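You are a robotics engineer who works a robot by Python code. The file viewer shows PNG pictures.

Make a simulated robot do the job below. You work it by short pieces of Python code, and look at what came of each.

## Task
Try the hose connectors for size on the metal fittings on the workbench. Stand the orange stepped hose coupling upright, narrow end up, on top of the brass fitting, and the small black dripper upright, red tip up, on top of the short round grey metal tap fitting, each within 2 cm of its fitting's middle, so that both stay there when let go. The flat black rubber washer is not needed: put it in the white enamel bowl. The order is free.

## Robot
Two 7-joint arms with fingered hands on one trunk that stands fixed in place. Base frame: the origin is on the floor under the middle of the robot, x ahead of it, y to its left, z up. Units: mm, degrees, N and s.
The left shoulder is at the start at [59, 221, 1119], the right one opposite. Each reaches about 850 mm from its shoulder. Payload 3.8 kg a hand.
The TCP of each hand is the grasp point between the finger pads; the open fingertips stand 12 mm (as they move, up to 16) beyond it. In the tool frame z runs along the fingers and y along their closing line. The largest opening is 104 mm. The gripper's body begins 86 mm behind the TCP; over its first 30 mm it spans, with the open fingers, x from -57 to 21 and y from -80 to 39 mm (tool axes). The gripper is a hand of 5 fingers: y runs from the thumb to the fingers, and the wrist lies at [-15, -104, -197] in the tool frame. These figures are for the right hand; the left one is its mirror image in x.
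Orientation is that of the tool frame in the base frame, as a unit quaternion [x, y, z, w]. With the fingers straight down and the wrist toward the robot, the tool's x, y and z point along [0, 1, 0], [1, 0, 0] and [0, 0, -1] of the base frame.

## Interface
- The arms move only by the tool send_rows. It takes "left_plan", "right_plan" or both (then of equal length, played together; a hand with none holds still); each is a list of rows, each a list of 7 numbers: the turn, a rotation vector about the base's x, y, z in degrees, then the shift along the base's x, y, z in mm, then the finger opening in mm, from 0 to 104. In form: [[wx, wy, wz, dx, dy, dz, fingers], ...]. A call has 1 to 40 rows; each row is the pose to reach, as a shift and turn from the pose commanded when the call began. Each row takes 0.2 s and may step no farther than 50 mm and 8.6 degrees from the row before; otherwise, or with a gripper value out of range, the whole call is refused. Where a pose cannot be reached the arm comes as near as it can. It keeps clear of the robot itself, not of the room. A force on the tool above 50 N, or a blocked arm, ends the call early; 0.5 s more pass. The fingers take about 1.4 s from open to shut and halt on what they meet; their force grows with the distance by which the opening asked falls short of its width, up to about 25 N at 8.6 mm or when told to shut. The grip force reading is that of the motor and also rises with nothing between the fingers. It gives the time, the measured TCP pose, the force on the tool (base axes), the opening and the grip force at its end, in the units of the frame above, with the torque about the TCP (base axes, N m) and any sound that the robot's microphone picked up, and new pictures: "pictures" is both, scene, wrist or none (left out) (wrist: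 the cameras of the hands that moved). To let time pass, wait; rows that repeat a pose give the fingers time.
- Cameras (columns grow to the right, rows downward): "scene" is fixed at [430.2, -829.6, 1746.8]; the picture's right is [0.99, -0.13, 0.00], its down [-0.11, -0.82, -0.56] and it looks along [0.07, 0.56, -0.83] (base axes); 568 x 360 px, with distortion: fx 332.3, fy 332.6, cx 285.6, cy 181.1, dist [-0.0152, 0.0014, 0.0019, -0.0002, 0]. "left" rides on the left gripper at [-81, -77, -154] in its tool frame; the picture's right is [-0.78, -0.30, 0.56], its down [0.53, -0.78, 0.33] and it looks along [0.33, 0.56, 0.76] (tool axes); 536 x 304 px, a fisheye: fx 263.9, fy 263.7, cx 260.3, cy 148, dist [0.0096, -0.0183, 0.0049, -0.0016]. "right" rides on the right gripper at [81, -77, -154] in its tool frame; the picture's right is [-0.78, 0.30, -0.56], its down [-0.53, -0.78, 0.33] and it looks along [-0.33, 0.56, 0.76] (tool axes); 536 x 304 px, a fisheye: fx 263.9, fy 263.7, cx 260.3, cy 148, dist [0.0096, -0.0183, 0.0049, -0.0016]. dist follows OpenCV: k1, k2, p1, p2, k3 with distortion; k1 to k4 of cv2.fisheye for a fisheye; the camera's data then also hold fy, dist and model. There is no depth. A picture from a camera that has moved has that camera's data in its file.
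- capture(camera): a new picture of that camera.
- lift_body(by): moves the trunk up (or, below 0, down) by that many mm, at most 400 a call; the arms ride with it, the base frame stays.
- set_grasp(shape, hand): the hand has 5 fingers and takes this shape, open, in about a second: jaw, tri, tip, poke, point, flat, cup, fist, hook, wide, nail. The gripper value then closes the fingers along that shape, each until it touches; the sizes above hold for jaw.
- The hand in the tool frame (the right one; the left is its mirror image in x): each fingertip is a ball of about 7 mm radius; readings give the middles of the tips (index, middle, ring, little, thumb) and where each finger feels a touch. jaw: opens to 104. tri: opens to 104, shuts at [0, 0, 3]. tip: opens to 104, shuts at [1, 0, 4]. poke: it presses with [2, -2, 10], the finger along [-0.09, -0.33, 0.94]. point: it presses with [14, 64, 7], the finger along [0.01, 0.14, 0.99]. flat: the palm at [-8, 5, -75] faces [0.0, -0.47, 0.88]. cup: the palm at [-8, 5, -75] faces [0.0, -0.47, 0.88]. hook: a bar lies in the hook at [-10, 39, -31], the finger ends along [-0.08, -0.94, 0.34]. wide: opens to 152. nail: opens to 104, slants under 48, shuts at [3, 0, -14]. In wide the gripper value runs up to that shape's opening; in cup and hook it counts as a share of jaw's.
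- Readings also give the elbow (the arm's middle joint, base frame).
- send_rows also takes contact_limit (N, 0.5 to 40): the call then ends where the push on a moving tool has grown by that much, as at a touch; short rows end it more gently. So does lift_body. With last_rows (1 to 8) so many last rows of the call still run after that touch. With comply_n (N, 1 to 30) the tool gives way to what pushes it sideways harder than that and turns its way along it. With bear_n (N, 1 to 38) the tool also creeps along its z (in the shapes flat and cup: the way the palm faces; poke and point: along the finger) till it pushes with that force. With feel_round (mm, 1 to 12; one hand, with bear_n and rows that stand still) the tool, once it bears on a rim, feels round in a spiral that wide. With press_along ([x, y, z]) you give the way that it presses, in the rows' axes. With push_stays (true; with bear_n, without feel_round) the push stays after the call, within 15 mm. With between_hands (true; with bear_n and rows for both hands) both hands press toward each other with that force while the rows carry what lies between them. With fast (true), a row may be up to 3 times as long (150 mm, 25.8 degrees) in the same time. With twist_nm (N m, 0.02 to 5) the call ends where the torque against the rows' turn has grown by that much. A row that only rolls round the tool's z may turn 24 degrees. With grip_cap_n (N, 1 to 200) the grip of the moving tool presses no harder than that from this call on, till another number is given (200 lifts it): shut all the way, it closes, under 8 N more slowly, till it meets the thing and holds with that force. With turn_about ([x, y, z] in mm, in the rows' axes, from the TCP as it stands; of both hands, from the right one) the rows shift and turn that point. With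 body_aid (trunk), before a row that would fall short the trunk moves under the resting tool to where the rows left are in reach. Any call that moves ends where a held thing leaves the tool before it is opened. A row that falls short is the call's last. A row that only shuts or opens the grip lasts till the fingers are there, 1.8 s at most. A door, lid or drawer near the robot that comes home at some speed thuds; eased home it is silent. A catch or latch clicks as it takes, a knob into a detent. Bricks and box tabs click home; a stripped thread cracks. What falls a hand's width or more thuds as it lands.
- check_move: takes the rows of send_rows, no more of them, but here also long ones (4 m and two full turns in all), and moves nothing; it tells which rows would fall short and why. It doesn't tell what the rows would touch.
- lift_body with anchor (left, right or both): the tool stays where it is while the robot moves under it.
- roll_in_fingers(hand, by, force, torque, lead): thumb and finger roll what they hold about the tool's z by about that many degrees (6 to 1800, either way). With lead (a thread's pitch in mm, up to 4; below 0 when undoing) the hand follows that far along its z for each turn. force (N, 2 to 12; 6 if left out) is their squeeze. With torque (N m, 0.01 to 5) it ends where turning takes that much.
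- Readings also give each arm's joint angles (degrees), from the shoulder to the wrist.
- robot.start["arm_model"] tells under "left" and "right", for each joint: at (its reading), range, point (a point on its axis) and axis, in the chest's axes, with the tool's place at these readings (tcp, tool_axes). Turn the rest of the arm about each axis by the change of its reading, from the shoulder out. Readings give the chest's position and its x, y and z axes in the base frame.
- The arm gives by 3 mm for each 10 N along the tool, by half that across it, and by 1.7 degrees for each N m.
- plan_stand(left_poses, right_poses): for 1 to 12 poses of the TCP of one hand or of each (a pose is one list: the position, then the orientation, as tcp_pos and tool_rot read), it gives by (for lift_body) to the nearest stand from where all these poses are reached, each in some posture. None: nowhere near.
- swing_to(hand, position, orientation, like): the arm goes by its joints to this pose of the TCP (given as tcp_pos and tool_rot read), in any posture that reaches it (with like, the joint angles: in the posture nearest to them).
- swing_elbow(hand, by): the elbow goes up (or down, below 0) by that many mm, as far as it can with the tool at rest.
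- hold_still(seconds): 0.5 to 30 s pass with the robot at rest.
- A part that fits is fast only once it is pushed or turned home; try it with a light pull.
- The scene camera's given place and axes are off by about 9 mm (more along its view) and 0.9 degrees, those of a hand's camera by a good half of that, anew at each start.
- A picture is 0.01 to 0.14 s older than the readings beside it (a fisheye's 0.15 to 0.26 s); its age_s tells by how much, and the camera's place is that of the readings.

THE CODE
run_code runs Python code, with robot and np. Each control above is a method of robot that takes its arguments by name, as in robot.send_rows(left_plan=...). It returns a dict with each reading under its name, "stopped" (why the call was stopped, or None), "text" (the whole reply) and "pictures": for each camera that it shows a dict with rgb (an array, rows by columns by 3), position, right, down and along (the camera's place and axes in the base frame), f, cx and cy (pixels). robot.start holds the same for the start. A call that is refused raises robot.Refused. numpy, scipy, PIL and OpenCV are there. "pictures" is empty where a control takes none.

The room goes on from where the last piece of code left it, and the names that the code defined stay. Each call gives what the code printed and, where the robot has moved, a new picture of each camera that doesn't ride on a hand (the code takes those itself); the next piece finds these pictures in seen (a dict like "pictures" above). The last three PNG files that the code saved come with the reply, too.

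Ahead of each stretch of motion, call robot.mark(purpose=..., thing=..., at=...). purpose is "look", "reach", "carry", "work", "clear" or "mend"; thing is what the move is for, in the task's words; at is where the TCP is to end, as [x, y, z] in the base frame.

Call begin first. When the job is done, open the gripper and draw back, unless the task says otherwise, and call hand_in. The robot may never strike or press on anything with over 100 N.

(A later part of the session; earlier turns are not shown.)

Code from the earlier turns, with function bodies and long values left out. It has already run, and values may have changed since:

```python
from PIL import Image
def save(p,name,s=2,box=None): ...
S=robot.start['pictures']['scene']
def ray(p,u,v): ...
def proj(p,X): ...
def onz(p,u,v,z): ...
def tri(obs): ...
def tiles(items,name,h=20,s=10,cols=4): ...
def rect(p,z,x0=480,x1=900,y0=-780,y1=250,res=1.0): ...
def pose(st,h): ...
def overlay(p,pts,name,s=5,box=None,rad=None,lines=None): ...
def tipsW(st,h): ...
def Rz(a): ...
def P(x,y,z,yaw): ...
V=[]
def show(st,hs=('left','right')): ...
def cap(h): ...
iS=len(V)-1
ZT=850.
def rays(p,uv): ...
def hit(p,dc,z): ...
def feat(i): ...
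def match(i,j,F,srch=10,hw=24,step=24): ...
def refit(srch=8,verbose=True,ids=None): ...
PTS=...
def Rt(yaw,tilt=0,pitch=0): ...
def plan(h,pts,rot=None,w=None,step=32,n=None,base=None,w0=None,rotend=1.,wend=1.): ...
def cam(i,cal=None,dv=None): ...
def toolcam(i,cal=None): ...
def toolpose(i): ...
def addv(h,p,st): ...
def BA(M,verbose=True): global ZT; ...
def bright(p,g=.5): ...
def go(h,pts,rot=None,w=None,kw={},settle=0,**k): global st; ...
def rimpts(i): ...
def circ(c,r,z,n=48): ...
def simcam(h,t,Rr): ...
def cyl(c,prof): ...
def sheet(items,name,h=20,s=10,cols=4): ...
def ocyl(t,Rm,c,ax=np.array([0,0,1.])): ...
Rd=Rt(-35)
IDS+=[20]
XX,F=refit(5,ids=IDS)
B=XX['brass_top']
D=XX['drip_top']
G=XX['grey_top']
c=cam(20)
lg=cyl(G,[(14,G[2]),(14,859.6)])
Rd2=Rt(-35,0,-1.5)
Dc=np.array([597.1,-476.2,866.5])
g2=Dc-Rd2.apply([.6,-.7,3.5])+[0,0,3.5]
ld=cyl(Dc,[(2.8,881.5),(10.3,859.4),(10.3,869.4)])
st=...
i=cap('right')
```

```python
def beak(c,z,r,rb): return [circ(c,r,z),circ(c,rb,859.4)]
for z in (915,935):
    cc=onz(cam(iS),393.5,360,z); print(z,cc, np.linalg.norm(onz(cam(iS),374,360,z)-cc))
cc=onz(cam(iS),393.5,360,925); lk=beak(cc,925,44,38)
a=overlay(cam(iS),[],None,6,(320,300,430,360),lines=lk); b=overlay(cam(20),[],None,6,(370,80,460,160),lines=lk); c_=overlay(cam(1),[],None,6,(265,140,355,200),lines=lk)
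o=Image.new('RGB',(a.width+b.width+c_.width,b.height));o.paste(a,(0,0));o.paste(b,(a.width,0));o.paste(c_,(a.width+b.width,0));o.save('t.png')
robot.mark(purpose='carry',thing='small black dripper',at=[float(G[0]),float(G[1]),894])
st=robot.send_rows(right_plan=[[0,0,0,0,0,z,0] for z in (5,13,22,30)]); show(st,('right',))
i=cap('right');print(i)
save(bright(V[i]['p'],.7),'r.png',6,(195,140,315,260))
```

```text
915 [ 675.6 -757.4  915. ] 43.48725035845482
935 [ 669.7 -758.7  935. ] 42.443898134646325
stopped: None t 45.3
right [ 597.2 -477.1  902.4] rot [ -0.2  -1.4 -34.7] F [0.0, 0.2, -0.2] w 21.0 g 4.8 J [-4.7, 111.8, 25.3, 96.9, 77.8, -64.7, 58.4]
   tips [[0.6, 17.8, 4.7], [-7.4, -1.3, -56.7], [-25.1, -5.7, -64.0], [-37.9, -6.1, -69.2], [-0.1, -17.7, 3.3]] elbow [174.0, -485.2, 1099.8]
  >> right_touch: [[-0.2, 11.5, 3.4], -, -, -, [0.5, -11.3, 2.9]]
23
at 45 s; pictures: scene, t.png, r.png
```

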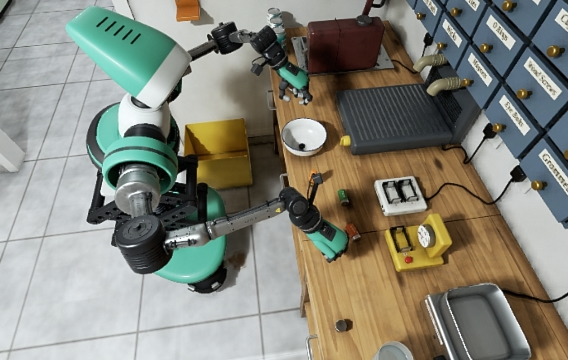

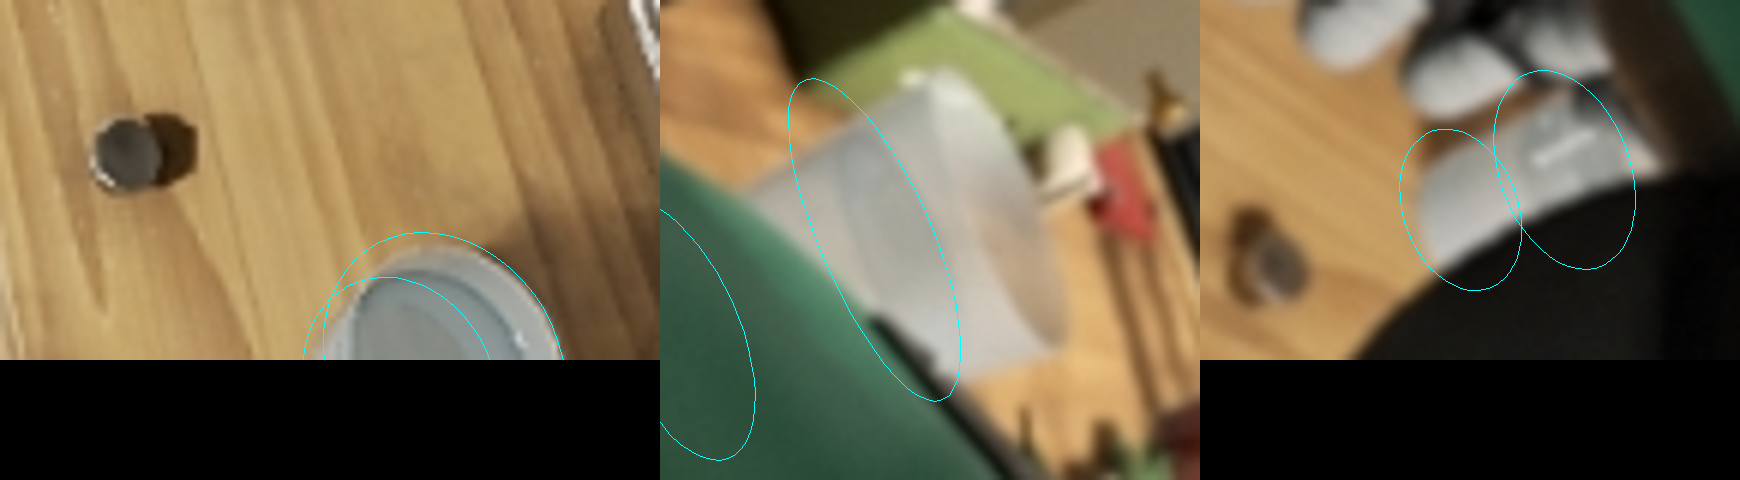

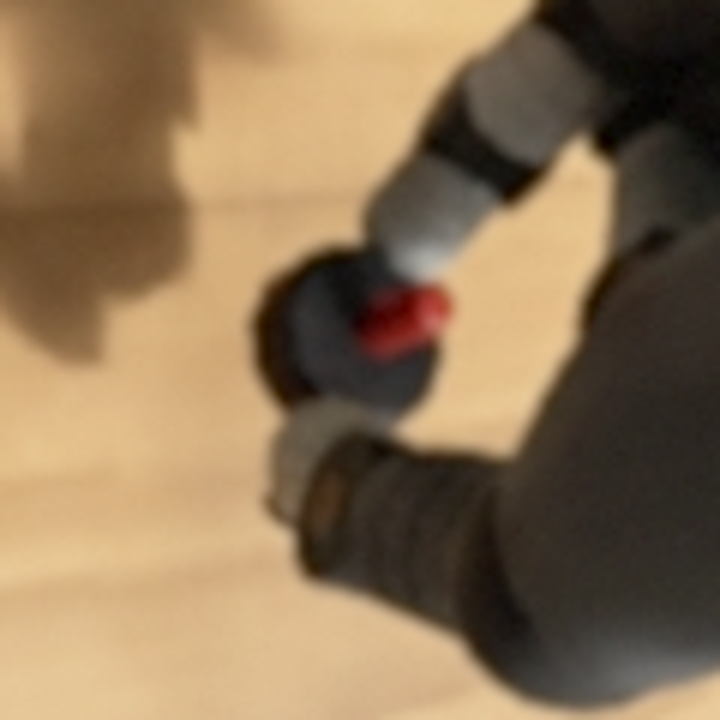

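```python
h3=np.array([G[0],G[1],G[2]+18])-Rd2.apply([.3,0,12.9]); print(h3)
base=(np.array([597,-476.6,902.3]),Rd2.as_matrix())
pts=[(594,-520,915),(586,-620,916),h3]
txt=robot.check_move(right_plan=plan('right',pts,Rd2,0,w0=0,step=26,base=base))['text']; print(txt)
if txt.startswith('every row'):
    go('right',pts,Rd2,0,w0=0,step=26,base=base,settle=2)
    i=cap('right');print(i)
    t,Rm=toolpose(i); print(t)
    def dcyl(t,Rm,c=(.3,0,0)): 
        b=t+Rm@(np.array(c)+[0,0,12.9]); return cyl(b,[(10.6,b[2]),(10.6,b[2]+10),(2.8,b[2]+23)])
    ls=dcyl(t,Rm)+cyl(G,[(13,G[2]),(13,859.4)])
    Sx=robot.capture(camera='scene')['pictures']['scene']; cs=cam(iS); cs['rgb']=Sx['rgb']
    sheet([(bright(cam(i),.7),G+[0,0,10],ls),(bright(cam(i),.7),G+[0,0,10],[]),(cs,G+[0,0,10],ls)],'t.png',h=42,s=8,cols=2)
    save(V[i]['p'],'r.png',2)
```

```text
[ 582.1 -663.   912. ]
every row is in reach
right fingertips at the last pose, as now bent (base frame): [[596.0, -673.0, 908.0], [574.0, -668.0, 969.0], [562.0, -680.0, 975.0], [554.0, -689.0, 980.0], [568.0, -654.0, 908.0]]
stopped: None t 47.9
right [ 582.8 -663.8  912.1] rot [ -0.2  -1.4 -34.7] F [0.6, 0.6, -0.5] w 21.0 g 5.0 J [-11.3, 108.6, 27.4, 63.9, 92.9, -57.1, 21.9]
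   tips [[0.6, 17.8, 4.7], [-7.4, -1.3, -56.7], [-25.1, -5.7, -64.0], [-37.9, -6.1, -69.2], [-0.1, -17.7, 3.3]] elbow [173.8, -493.5, 1082.4]
  >> right_touch: [[0.5, 12.8, 3.2], -, -, -, [0.3, -10.7, 2.7]]
24
[ 582.6 -663.5  910.7]
at 48 s; pictures: scene, t.png, r.png
```

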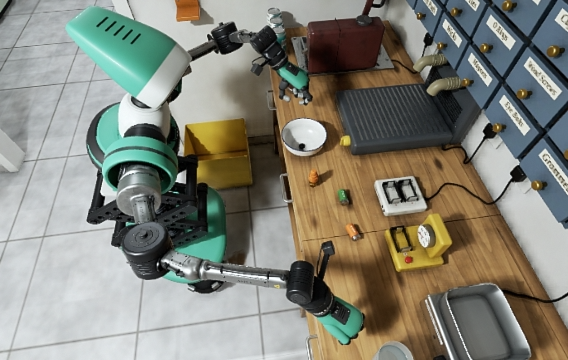

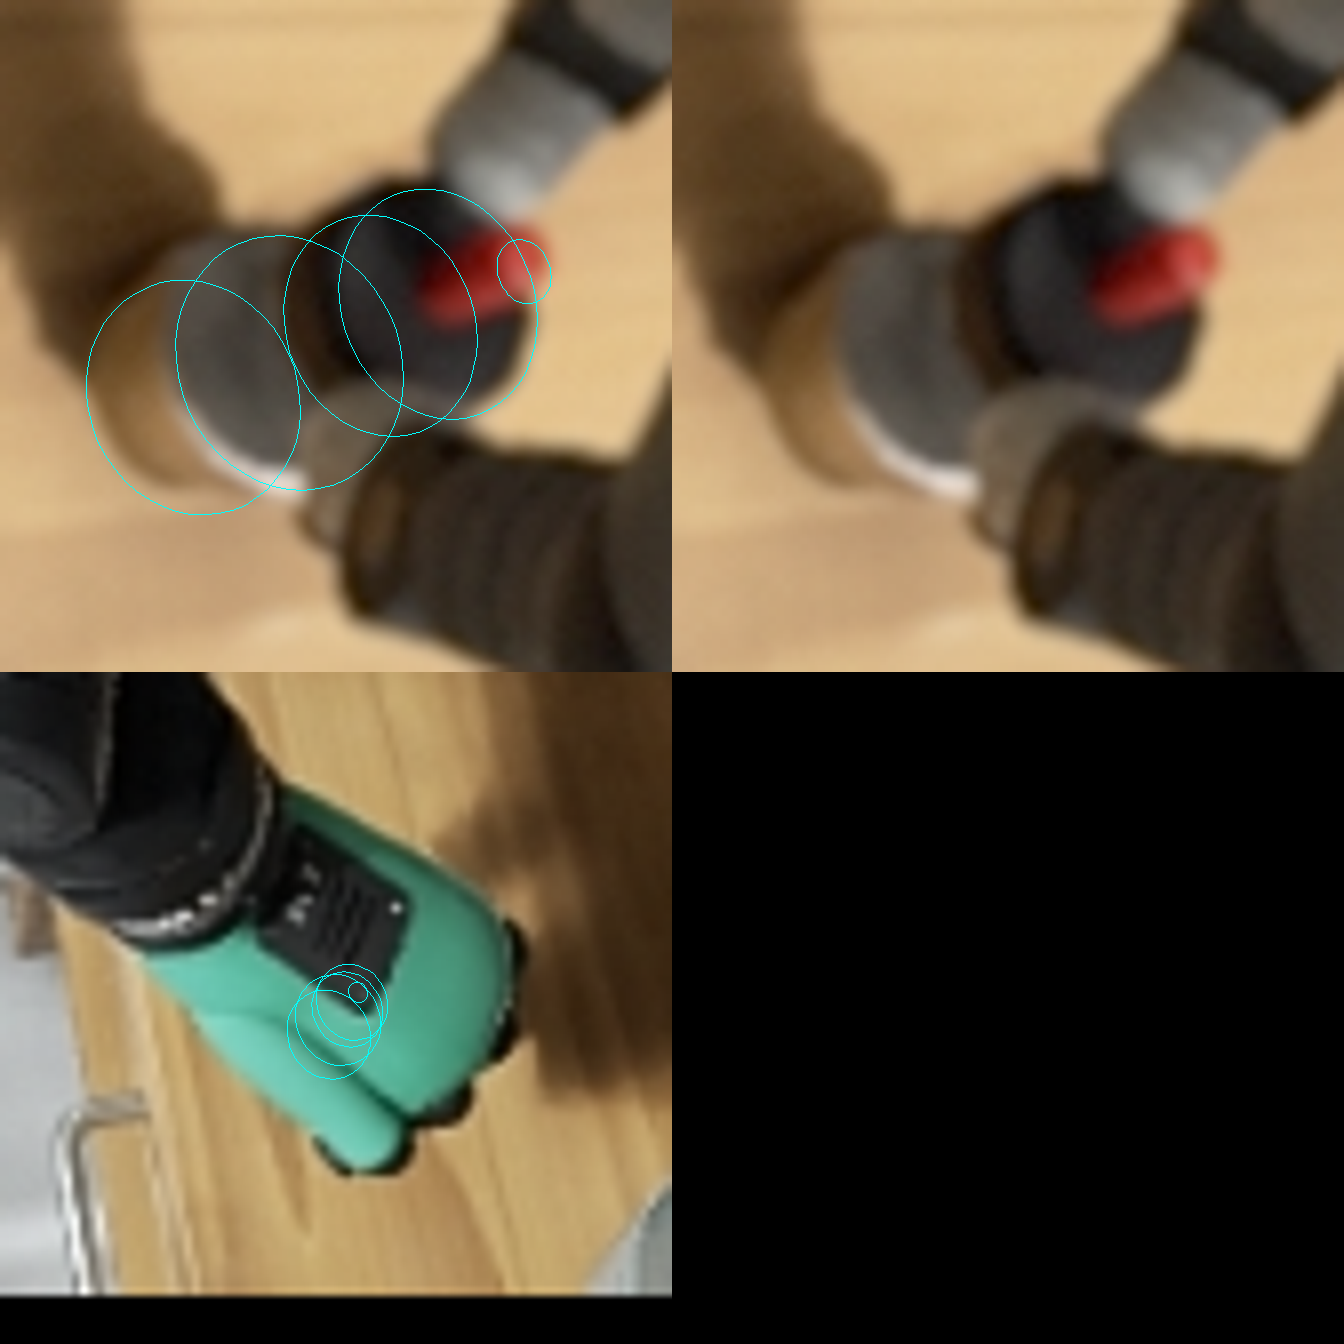

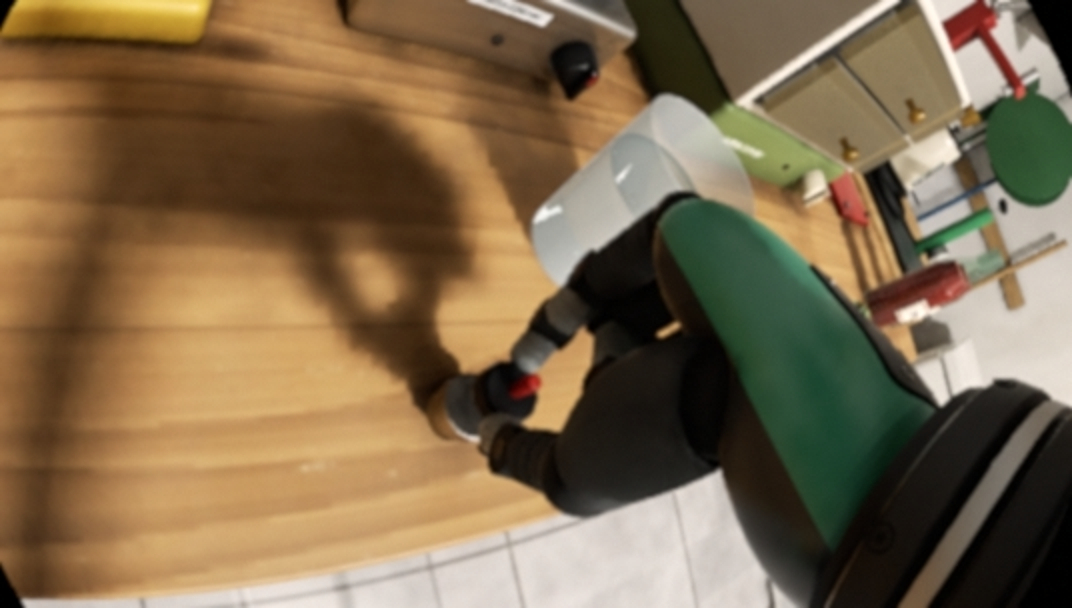

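```python
rows=[[0,0,0,-.8,.3,-z,0] for z in (5,10,13.5,15.2,16.4,17.4,18.4,19.4,20.4,21.4,22.4,23.4)]
st=robot.send_rows(right_plan=rows,contact_limit=2); show(st,('right',))
i=cap('right');print(i)
t,Rm=toolpose(i); print(t)
ls=dcyl(t,Rm,(.6,1,0))+cyl(G,[(13,G[2]),(13,859.4)])
sheet([(bright(cam(i),.7),G+[0,0,5],ls),(bright(cam(i),.7),G+[0,0,5],[])],'t.png',h=42,s=8,cols=2)
```

```text
stopped: stopped in row 8 (right hand): the force on the tool changed by as much as was asked; the commanded pose now lies on the row's line, as far along as the tool got t 50.1
right [ 581.3 -663.5  894.8] rot [ -0.3  -1.5 -34.8] F [0.5, 0.0, 0.5] w 20.0 g 5.2 J [-11.6, 107.2, 26.5, 65.6, 91.5, -55.4, 23.2]
   tips [[0.6, 17.8, 4.7], [-7.4, -1.3, -56.7], [-25.1, -5.7, -64.0], [-37.9, -6.1, -69.2], [-0.1, -17.7, 3.3]] elbow [174.2, -495.5, 1073.2]
  >> right_touch: [[0.6, 12.3, 4.5], -, -, -, [0.9, -11.2, 3.0]]
25
[ 581.8 -663.7  894.2]
at 50 s; pictures: scene, t.png
```

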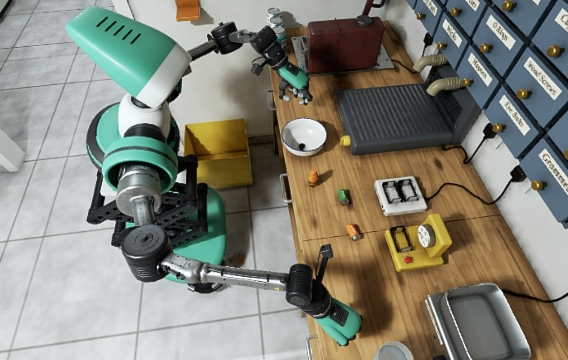

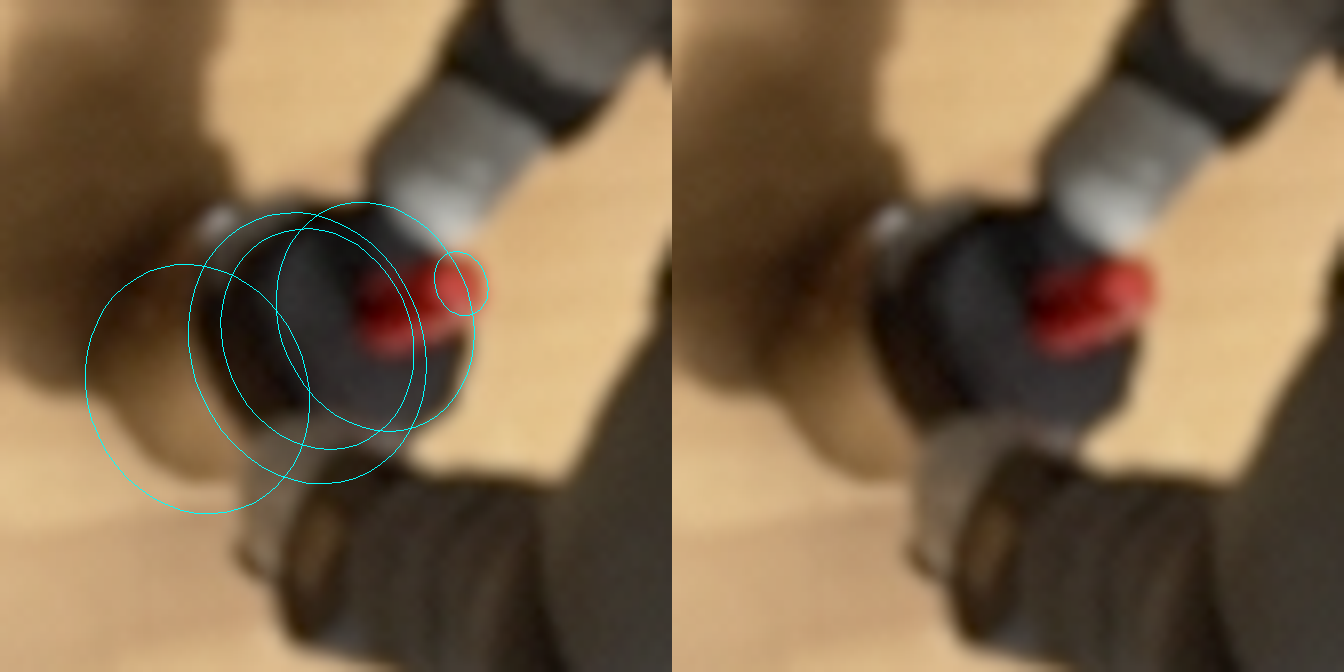

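```python
robot.mark(purpose='clear',thing='small black dripper',at=[540,-550,1010])
rows=[[0,0,0,0,0,0,26],[0,0,0,0,0,0,42],[0,0,0,0,0,6,44],[0,0,0,0,0,18,44],[0,0,0,0,0,34,44],[0,0,0,0,0,50,44]]
st=robot.send_rows(right_plan=rows); show(st,('right',))
i=cap('right');print(i)
ls=cyl(G,[(10.6,G[2]),(10.6,G[2]+10),(2.8,G[2]+23),(13,859.4)])
sheet([(bright(cam(i),.7),G+[0,0,5],ls),(bright(cam(i),.7),G+[0,0,5],[])],'t.png',h=34,s=10,cols=2)
```

```text
stopped: None t 52.6
right [ 578.8 -663.8  943.9] rot [ -0.3  -1.5 -34.8] F [0.3, -0.6, -1.3] w 44.3 g 0.0 J [-9.6, 110.6, 28.6, 61.7, 94.4, -60.6, 20.1]
   tips [[-0.3, 29.4, 4.4], [-8.7, -3.6, -46.8], [-25.2, -7.1, -55.4], [-36.1, -7.9, -62.2], [0.1, -30.6, 2.5]] elbow [178.8, -487.4, 1087.9]
26
at 53 s; pictures: scene, t.png
```

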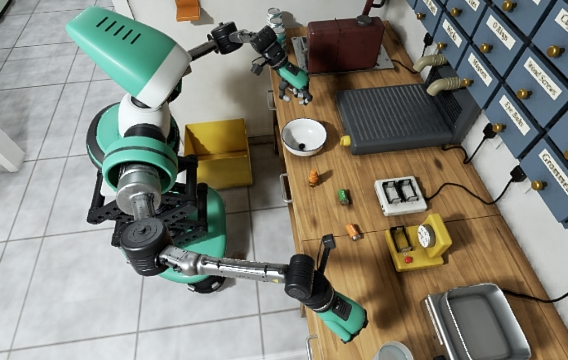

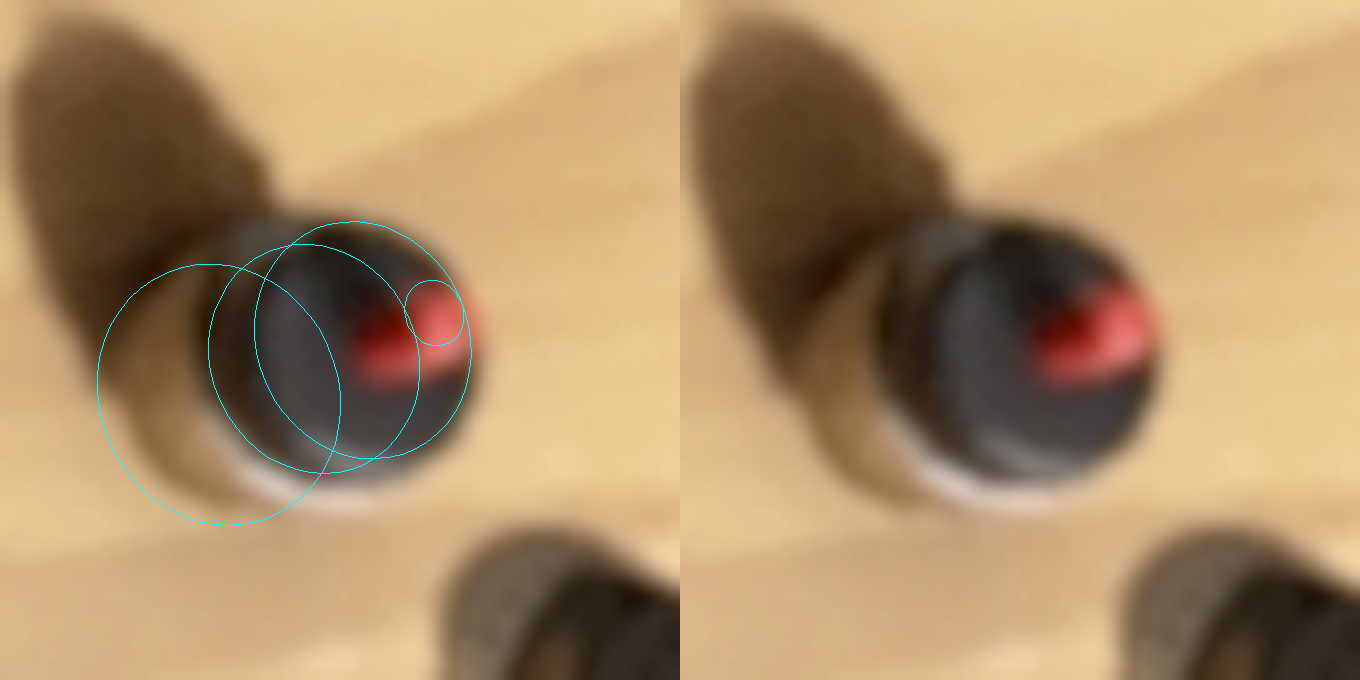

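```python
go('right',[(570,-630,975),(540,-550,1010)],None,80,w0=44,settle=1)
Sx=robot.capture(camera='scene')['pictures']['scene']; pl=robot.capture(camera='left')['pictures']['left']
a=Image.fromarray(np.asarray(S['rgb']).astype('uint8')).crop((260,60,460,360)).resize((800,1200),Image.BICUBIC)
b=Image.fromarray(np.asarray(Sx['rgb']).astype('uint8')).crop((260,60,460,360)).resize((800,1200),Image.BICUBIC)
o=Image.new('RGB',(1600,1200));o.paste(a,(0,0));o.paste(b,(800,0));o.save('s.png')
save(pl,'l.png',2)
cs=cam(iS); cs['rgb']=Sx['rgb']; cl=cam(12); cl['rgb']=pl['rgb']
sheet([(cs,B,cyl(B,[(7.3,B[2]+42.3)])),(cl,B,cyl(B,[(7.3,B[2]+42.3)])),(cs,G,cyl(G,[(2.8,G[2]+23)]))],'t.png',h=30,s=8,cols=3)
```

```text
stopped: None t 54.4
right [ 542.5 -550.5 1010.1] rot [ -0.4  -1.6 -35. ] F [-1.0, 0.2, -1.3] w 79.7 g 0.0 J [13.5, 104.9, 26.0, 88.5, 81.1, -79.7, 38.1]
   tips [[1.1, 47.4, 4.0], [-8.7, -3.6, -46.8], [-25.2, -7.1, -55.4], [-36.1, -7.9, -62.2], [0.1, -48.2, 2.6]] elbow [136.1, -499.0, 1087.1]
at 54 s; pictures: scene, s.png, l.png, t.png
```

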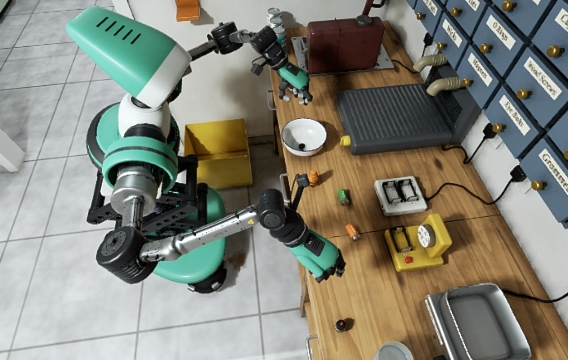

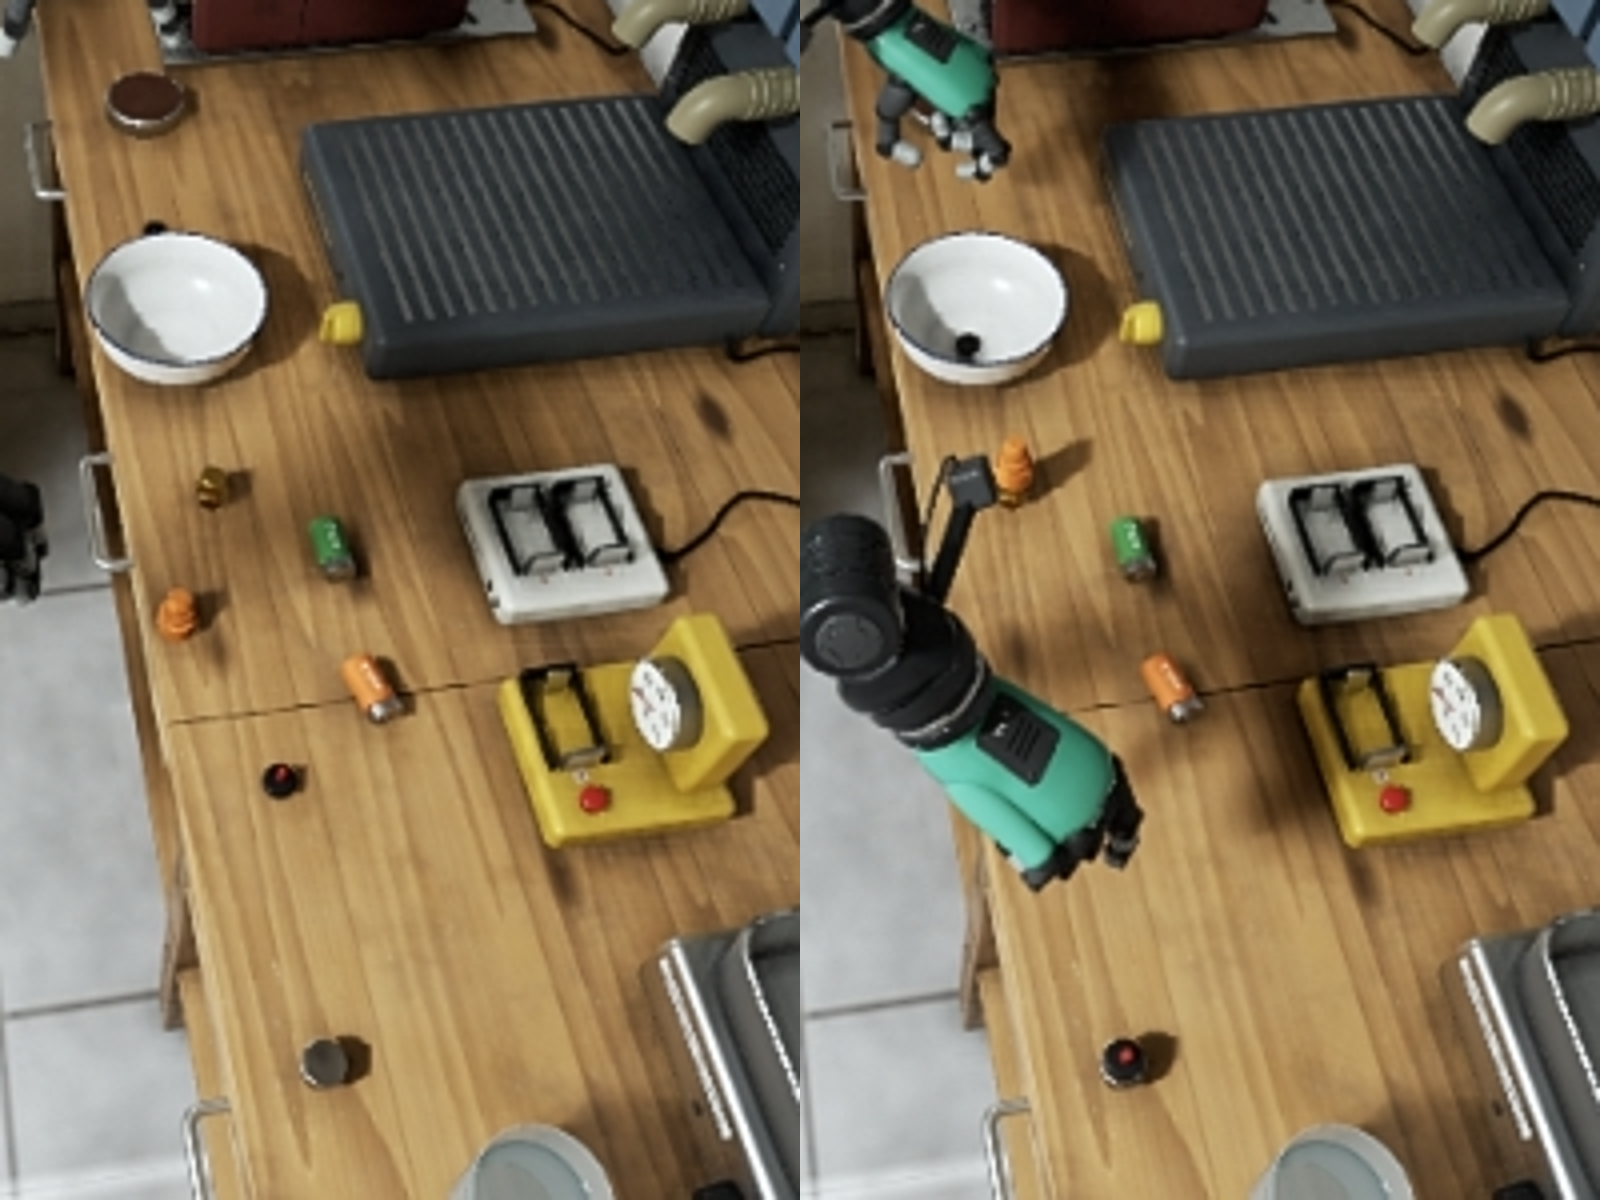

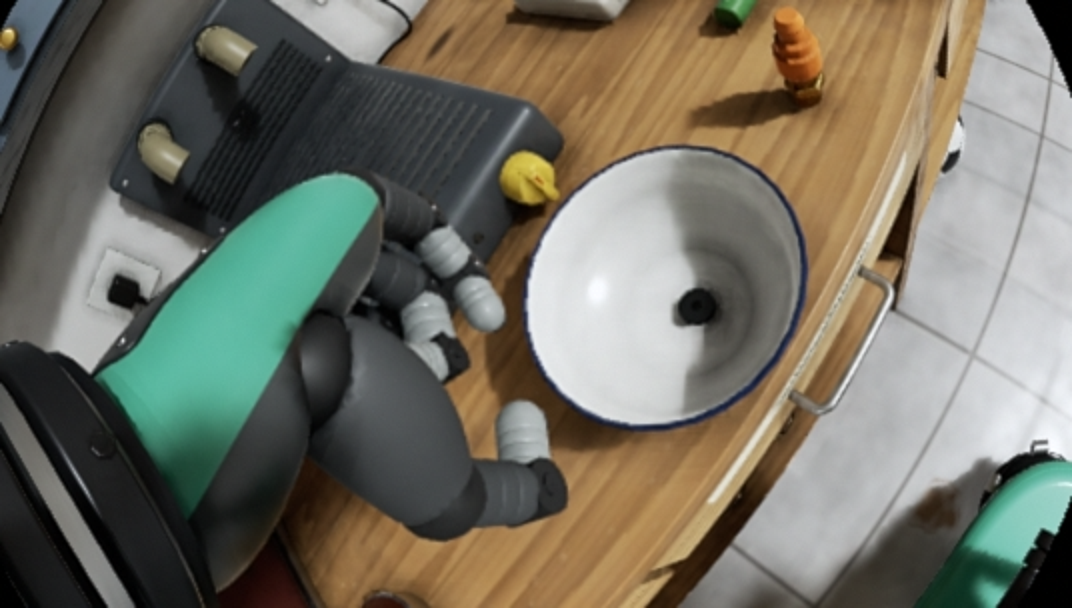

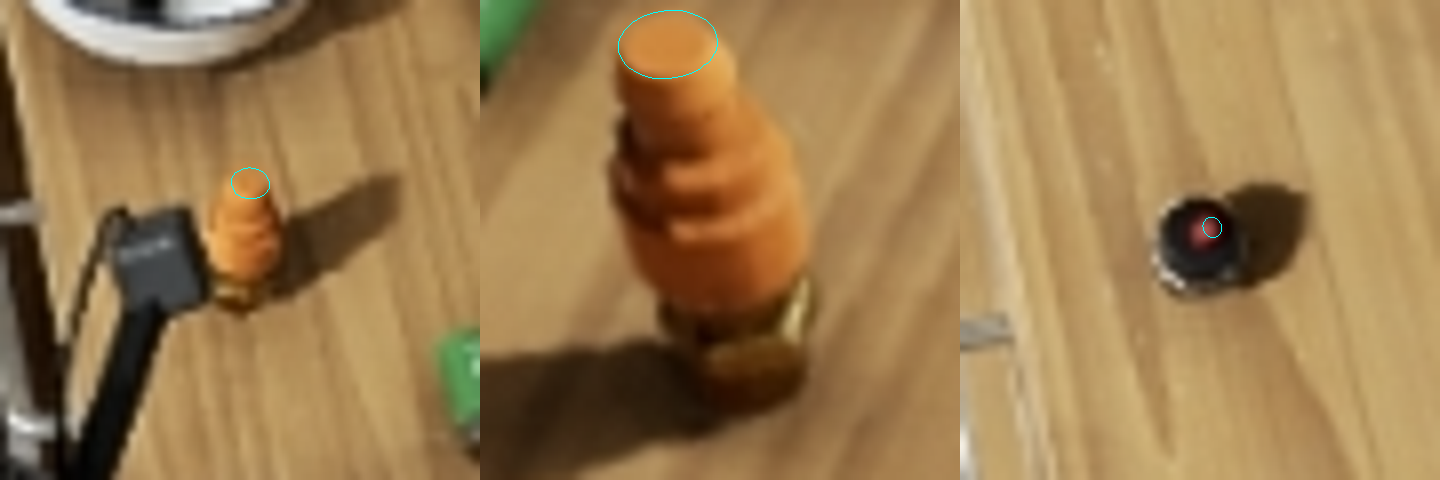

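Request:
hand_in()

```text
Handed in.
```

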